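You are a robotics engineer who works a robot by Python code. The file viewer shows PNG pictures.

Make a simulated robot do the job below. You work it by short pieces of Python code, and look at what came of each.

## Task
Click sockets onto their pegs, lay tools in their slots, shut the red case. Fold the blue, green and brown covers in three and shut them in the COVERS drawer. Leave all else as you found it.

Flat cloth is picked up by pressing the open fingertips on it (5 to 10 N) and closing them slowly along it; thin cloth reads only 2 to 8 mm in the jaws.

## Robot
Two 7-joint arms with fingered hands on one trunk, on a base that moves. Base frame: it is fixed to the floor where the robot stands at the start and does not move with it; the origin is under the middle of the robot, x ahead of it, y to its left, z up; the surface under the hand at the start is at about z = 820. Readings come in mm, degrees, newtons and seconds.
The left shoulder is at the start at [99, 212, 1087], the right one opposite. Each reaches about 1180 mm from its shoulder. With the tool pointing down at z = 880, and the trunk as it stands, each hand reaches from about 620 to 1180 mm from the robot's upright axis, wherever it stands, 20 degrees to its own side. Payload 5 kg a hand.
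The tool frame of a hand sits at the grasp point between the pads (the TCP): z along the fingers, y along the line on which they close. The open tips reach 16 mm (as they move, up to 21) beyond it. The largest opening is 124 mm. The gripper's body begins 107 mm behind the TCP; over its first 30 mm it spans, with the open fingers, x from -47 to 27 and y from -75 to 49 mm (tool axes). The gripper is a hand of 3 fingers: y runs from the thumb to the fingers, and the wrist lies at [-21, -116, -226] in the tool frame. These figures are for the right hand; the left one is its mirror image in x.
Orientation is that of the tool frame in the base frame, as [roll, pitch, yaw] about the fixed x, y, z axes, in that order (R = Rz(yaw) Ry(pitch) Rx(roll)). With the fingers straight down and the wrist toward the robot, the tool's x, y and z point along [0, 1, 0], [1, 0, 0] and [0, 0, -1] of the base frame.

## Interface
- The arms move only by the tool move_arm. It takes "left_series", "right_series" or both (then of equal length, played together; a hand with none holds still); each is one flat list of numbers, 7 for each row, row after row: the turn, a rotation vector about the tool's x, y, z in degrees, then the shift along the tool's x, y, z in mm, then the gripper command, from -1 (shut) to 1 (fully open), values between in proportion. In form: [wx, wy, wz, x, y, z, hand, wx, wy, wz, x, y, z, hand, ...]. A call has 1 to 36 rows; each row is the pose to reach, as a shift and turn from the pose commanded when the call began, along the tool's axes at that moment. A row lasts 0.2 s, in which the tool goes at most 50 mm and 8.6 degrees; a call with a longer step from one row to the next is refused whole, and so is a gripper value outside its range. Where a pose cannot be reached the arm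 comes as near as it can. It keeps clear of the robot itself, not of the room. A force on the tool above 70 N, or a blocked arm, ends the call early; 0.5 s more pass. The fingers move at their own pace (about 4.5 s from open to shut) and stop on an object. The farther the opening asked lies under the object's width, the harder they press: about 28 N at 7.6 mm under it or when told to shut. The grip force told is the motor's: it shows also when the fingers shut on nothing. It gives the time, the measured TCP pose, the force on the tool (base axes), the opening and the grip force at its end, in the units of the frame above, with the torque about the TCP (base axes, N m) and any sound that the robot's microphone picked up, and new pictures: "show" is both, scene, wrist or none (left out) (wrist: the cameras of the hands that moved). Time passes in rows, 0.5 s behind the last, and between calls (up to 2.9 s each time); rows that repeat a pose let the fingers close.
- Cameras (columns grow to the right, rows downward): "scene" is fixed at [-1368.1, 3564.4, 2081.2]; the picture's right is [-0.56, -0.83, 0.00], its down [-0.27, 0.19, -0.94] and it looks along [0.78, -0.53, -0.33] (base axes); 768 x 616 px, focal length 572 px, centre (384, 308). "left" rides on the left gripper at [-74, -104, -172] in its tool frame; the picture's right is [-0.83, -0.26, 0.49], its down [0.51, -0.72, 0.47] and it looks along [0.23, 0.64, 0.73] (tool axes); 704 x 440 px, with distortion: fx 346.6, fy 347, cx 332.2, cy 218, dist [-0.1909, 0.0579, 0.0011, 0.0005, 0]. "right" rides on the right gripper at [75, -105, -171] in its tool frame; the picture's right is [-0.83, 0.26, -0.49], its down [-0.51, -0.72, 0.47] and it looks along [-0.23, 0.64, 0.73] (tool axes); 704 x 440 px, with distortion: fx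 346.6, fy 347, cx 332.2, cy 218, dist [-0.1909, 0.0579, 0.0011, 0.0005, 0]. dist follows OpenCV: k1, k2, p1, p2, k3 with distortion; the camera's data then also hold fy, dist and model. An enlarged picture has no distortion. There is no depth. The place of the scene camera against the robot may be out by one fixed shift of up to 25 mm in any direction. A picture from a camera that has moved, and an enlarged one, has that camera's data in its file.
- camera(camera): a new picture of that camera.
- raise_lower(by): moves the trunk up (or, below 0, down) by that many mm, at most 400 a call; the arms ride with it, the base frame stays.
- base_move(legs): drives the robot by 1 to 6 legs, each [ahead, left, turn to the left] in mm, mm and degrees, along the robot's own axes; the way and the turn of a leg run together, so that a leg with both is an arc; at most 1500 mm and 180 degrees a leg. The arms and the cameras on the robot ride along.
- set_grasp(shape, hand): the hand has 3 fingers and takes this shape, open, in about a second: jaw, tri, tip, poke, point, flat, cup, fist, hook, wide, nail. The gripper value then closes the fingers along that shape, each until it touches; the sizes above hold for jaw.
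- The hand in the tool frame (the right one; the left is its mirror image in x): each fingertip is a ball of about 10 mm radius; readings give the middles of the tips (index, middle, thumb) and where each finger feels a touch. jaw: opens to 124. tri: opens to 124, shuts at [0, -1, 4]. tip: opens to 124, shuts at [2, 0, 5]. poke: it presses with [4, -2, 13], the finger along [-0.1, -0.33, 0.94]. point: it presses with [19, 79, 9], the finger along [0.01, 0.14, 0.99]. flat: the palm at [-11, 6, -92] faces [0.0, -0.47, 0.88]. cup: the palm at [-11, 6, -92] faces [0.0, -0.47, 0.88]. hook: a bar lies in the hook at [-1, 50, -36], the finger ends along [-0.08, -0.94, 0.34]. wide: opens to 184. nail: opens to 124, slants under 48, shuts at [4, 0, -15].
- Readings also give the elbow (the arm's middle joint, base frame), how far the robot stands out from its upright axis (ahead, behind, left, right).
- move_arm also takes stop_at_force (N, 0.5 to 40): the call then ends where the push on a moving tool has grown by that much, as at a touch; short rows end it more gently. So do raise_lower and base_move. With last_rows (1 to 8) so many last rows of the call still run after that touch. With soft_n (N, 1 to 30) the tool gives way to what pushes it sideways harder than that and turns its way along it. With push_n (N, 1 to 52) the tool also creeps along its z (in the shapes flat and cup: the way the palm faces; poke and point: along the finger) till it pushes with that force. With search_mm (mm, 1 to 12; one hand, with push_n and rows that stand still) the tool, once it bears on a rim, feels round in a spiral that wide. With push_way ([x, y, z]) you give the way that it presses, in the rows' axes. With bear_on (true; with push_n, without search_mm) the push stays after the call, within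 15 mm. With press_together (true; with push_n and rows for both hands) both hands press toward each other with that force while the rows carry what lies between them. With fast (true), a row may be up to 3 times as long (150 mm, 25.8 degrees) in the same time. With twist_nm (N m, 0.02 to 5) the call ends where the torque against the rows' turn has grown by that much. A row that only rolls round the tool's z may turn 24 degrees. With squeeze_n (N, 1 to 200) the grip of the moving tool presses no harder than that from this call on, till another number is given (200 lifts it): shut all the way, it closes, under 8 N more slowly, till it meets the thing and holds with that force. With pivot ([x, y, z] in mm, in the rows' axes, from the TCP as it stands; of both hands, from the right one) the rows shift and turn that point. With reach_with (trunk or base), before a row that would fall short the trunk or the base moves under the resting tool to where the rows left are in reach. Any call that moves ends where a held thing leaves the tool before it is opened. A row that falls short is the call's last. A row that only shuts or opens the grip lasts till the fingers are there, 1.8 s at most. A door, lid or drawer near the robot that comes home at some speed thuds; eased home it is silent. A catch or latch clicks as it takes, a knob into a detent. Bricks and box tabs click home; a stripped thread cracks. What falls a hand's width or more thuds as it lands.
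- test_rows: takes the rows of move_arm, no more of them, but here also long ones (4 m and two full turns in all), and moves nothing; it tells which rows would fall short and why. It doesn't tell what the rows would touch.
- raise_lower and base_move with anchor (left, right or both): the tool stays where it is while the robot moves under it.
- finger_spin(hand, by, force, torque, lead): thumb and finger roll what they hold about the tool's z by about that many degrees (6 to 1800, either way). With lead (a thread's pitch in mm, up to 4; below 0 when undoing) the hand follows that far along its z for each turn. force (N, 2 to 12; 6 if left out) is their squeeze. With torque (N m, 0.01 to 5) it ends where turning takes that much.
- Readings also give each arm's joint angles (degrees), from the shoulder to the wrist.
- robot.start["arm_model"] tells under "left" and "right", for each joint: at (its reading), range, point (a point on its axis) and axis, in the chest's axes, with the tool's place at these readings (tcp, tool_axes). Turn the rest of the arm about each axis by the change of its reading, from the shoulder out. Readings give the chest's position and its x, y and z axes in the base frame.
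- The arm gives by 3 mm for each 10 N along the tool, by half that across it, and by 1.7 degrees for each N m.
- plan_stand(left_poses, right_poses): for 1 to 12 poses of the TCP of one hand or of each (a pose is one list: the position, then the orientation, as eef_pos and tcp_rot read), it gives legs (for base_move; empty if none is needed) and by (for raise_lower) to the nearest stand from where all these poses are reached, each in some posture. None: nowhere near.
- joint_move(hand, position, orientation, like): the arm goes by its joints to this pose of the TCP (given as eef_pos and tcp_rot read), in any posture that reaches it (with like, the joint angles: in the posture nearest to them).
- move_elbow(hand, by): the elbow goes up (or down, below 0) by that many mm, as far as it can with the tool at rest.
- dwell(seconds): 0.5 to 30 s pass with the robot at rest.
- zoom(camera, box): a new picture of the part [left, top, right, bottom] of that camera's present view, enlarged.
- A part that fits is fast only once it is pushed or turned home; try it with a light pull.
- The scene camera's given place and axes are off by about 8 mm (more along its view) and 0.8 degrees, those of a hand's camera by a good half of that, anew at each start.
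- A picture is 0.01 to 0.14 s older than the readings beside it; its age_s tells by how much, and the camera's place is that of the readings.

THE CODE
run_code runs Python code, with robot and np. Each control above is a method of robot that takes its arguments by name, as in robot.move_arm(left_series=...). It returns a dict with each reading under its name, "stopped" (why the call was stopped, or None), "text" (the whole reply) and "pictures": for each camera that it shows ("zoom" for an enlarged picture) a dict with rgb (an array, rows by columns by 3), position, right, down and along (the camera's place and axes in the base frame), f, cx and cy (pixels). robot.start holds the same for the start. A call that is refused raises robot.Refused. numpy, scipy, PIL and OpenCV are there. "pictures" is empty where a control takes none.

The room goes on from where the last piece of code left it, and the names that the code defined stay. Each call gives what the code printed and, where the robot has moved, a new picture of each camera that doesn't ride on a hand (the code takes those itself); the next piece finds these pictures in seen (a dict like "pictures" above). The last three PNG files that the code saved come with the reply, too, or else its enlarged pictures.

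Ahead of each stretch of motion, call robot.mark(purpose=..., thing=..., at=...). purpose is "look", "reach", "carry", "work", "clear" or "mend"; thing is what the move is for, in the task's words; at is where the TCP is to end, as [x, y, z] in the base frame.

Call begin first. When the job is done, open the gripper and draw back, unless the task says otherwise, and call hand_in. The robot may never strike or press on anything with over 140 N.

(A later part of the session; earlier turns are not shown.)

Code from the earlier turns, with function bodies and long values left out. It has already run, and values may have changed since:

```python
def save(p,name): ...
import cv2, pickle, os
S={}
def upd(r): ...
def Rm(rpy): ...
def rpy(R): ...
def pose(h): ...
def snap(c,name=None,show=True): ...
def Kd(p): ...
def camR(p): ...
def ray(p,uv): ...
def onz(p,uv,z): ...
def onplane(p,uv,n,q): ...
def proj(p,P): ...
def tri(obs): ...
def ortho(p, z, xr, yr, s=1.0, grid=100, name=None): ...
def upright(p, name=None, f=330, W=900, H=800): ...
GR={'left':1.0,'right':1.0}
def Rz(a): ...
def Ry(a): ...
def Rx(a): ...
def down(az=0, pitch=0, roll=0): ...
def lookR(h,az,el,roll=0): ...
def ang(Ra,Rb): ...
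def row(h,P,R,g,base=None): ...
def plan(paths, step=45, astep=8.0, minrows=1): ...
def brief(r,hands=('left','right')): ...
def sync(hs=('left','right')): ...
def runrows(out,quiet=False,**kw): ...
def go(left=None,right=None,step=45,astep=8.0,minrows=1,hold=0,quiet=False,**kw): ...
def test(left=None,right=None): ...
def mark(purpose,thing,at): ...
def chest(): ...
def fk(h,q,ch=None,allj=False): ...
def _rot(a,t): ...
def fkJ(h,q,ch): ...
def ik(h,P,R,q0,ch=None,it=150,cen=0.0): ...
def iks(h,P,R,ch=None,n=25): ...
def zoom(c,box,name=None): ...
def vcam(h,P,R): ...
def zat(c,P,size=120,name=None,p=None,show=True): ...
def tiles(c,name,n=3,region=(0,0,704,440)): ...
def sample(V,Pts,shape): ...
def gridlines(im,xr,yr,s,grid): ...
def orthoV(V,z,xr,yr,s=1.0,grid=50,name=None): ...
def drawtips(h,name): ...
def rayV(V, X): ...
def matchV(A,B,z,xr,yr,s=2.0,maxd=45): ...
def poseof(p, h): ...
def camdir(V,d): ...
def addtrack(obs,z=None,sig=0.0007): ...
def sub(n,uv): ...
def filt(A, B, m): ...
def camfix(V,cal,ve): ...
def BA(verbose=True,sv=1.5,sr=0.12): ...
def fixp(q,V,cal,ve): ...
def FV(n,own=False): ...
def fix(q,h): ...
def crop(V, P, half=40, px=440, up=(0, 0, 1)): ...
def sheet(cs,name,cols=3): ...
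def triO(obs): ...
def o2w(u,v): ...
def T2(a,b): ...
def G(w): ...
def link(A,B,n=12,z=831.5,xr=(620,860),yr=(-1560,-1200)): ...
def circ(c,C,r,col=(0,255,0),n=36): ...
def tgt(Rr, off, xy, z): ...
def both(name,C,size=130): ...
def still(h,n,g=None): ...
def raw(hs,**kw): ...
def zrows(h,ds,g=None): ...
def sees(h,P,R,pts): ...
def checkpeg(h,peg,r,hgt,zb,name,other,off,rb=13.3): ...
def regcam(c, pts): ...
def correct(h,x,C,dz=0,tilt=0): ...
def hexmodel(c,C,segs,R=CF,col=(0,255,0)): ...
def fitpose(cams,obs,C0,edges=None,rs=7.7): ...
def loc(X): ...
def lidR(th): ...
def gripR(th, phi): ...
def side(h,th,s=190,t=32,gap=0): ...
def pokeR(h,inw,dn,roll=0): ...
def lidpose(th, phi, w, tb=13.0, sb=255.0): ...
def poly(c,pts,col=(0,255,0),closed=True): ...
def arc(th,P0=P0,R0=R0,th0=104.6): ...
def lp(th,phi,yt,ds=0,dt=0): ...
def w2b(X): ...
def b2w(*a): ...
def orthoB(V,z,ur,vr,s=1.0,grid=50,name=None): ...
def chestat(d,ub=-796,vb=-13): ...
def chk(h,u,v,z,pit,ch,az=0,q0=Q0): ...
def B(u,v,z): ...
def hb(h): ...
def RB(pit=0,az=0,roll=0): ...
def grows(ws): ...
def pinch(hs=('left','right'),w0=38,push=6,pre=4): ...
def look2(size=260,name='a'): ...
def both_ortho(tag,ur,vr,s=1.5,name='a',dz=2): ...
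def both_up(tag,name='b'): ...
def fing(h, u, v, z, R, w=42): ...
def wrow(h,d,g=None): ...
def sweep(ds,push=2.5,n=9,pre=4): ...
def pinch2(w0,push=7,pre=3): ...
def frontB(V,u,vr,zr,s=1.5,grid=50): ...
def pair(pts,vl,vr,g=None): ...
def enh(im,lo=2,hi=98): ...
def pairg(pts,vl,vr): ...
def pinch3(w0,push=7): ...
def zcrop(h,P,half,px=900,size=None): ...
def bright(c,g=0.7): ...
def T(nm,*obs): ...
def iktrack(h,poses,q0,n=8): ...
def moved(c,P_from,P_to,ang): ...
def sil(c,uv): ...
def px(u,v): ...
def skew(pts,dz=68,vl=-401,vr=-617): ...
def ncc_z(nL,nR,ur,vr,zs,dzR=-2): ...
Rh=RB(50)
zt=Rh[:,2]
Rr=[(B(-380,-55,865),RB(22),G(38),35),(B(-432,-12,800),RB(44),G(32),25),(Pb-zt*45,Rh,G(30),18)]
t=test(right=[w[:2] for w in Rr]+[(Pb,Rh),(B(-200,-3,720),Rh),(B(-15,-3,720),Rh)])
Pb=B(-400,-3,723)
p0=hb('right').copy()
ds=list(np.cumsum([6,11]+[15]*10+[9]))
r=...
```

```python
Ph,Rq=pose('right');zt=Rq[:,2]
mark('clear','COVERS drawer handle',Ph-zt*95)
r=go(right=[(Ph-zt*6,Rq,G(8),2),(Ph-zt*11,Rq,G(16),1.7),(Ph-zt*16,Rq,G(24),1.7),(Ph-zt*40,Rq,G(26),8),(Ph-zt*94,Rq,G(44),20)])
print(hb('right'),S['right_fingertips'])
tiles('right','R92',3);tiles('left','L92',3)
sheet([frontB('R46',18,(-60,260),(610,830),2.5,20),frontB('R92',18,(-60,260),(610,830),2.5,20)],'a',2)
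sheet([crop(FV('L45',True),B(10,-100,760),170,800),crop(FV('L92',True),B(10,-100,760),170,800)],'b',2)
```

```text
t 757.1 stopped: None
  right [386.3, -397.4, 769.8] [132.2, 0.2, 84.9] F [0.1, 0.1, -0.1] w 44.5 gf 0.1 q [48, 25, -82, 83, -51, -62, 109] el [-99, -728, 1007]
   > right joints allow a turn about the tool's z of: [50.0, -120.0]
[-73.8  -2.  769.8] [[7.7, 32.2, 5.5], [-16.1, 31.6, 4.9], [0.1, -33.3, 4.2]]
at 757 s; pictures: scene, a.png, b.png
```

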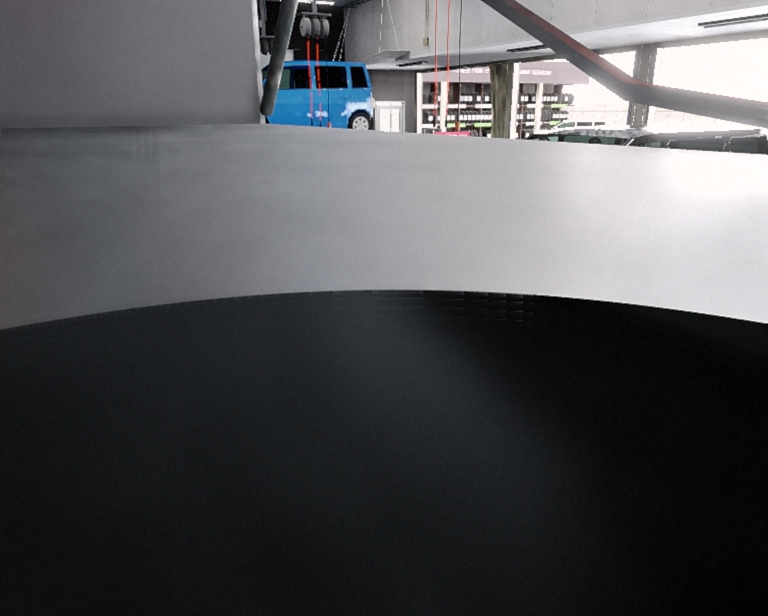

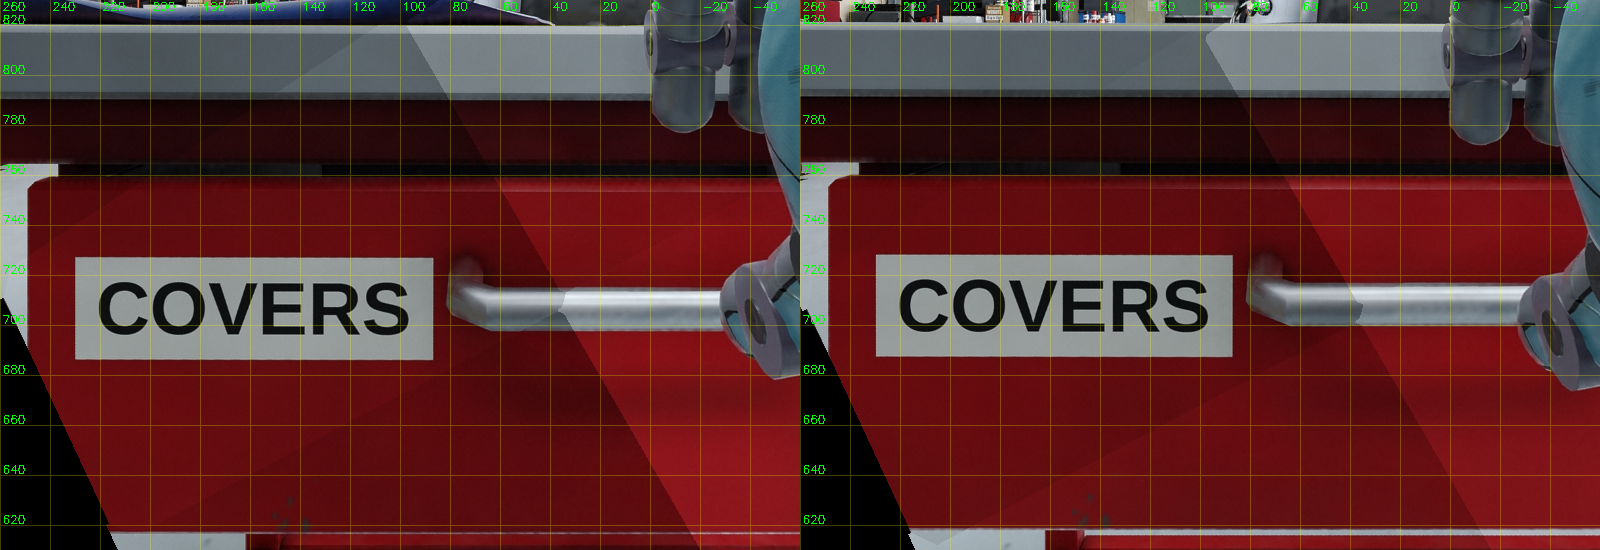

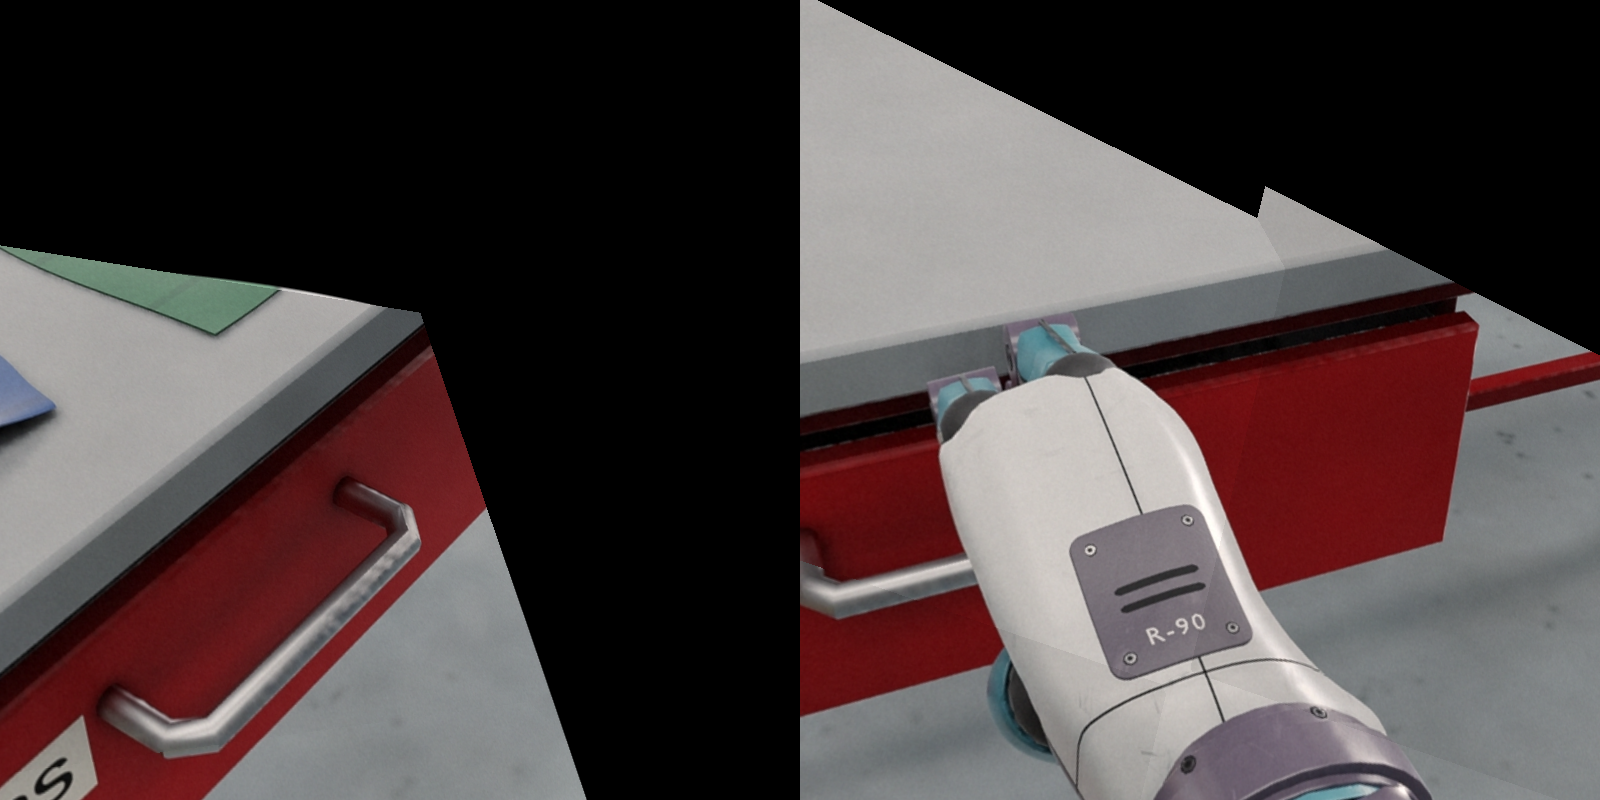

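```python
mark('clear','COVERS drawer',B(-270,-200,920))
Pl,Rl=pose('left')
r=go(right=[(B(-170,-70,835),RB(28),G(80),22),(B(-260,-200,925),RB(5,-25),1.0,22)],left=[(Pl,Rl,G(80),22),(Pl,Rl,1.0,22)],hold=2)
print(hb('left'),hb('right'))
tiles('left','L93',3);tiles('right','R93',3);both_up('93')
save(crop(FV('R93',True),B(380,-850,880),330,900),'a.png')
```

```text
t 761.6 stopped: None
  left [195.8, -260.3, 902.9] [-180.0, 0.1, 84.7] F [-0.7, -0.6, -1.4] w 118.9 gf 0.0 q [49, 47, -64, 127, 20, -84, 69] el [-61, 190, 1094]
  right [185.3, -578.1, 927.8] [175.3, 0.2, 60.0] F [0.1, 0.7, -0.6] w 116.7 gf 0.1 q [52, 52, -66, 128, 16, -96, 89] el [-167, -909, 1129]
   > left_mean force: [-0.95, -0.57, -1.34]
   > right_mean force: [-0.2, 0.31, -0.64]
   > left joints allow a turn about the tool's z of: [250.0, -40.0]
   > right joints allow a turn about the tool's z of: [70.0, -270.0]
[-275.9  117.4  902.9] [-257.8 -200.   927.8]
at 775 s; pictures: scene, b.png, a.png
```

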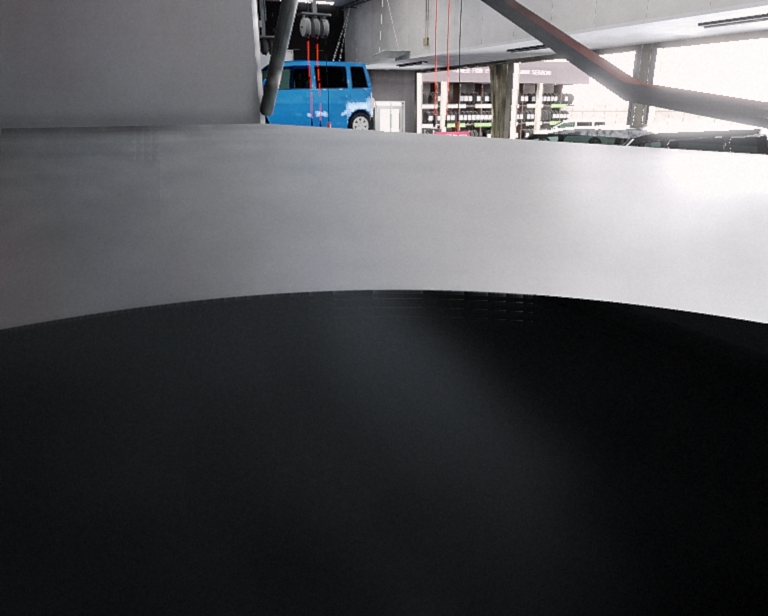

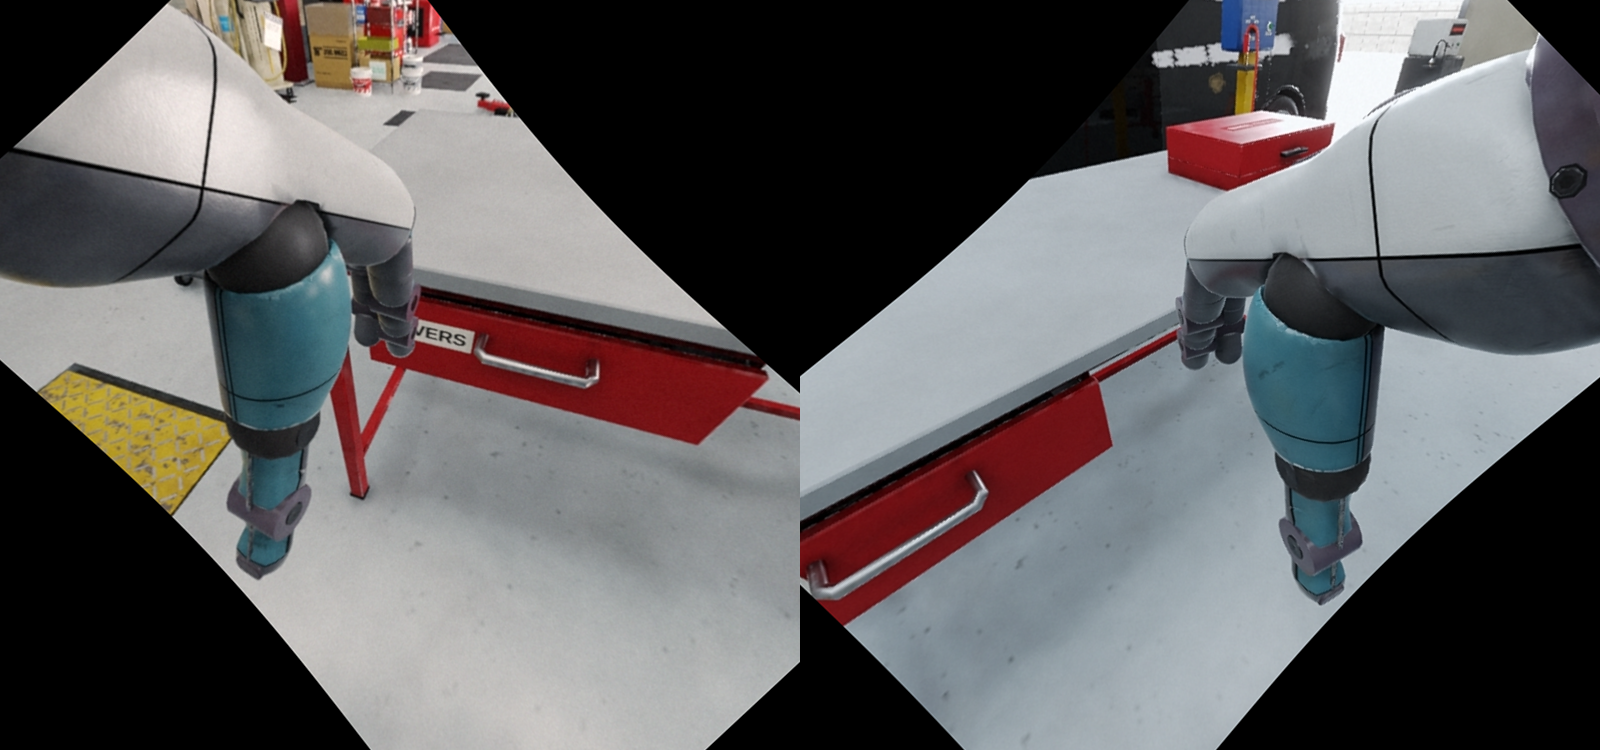

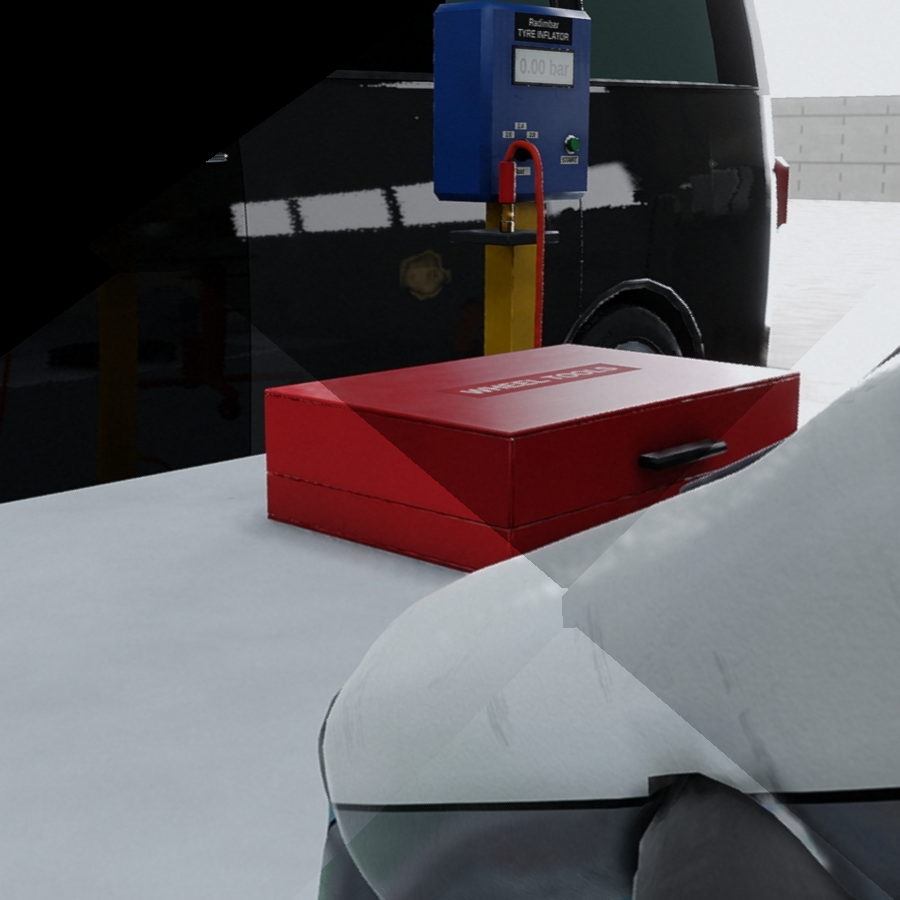

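Request:
hand_in()

```text
Handed in.
```

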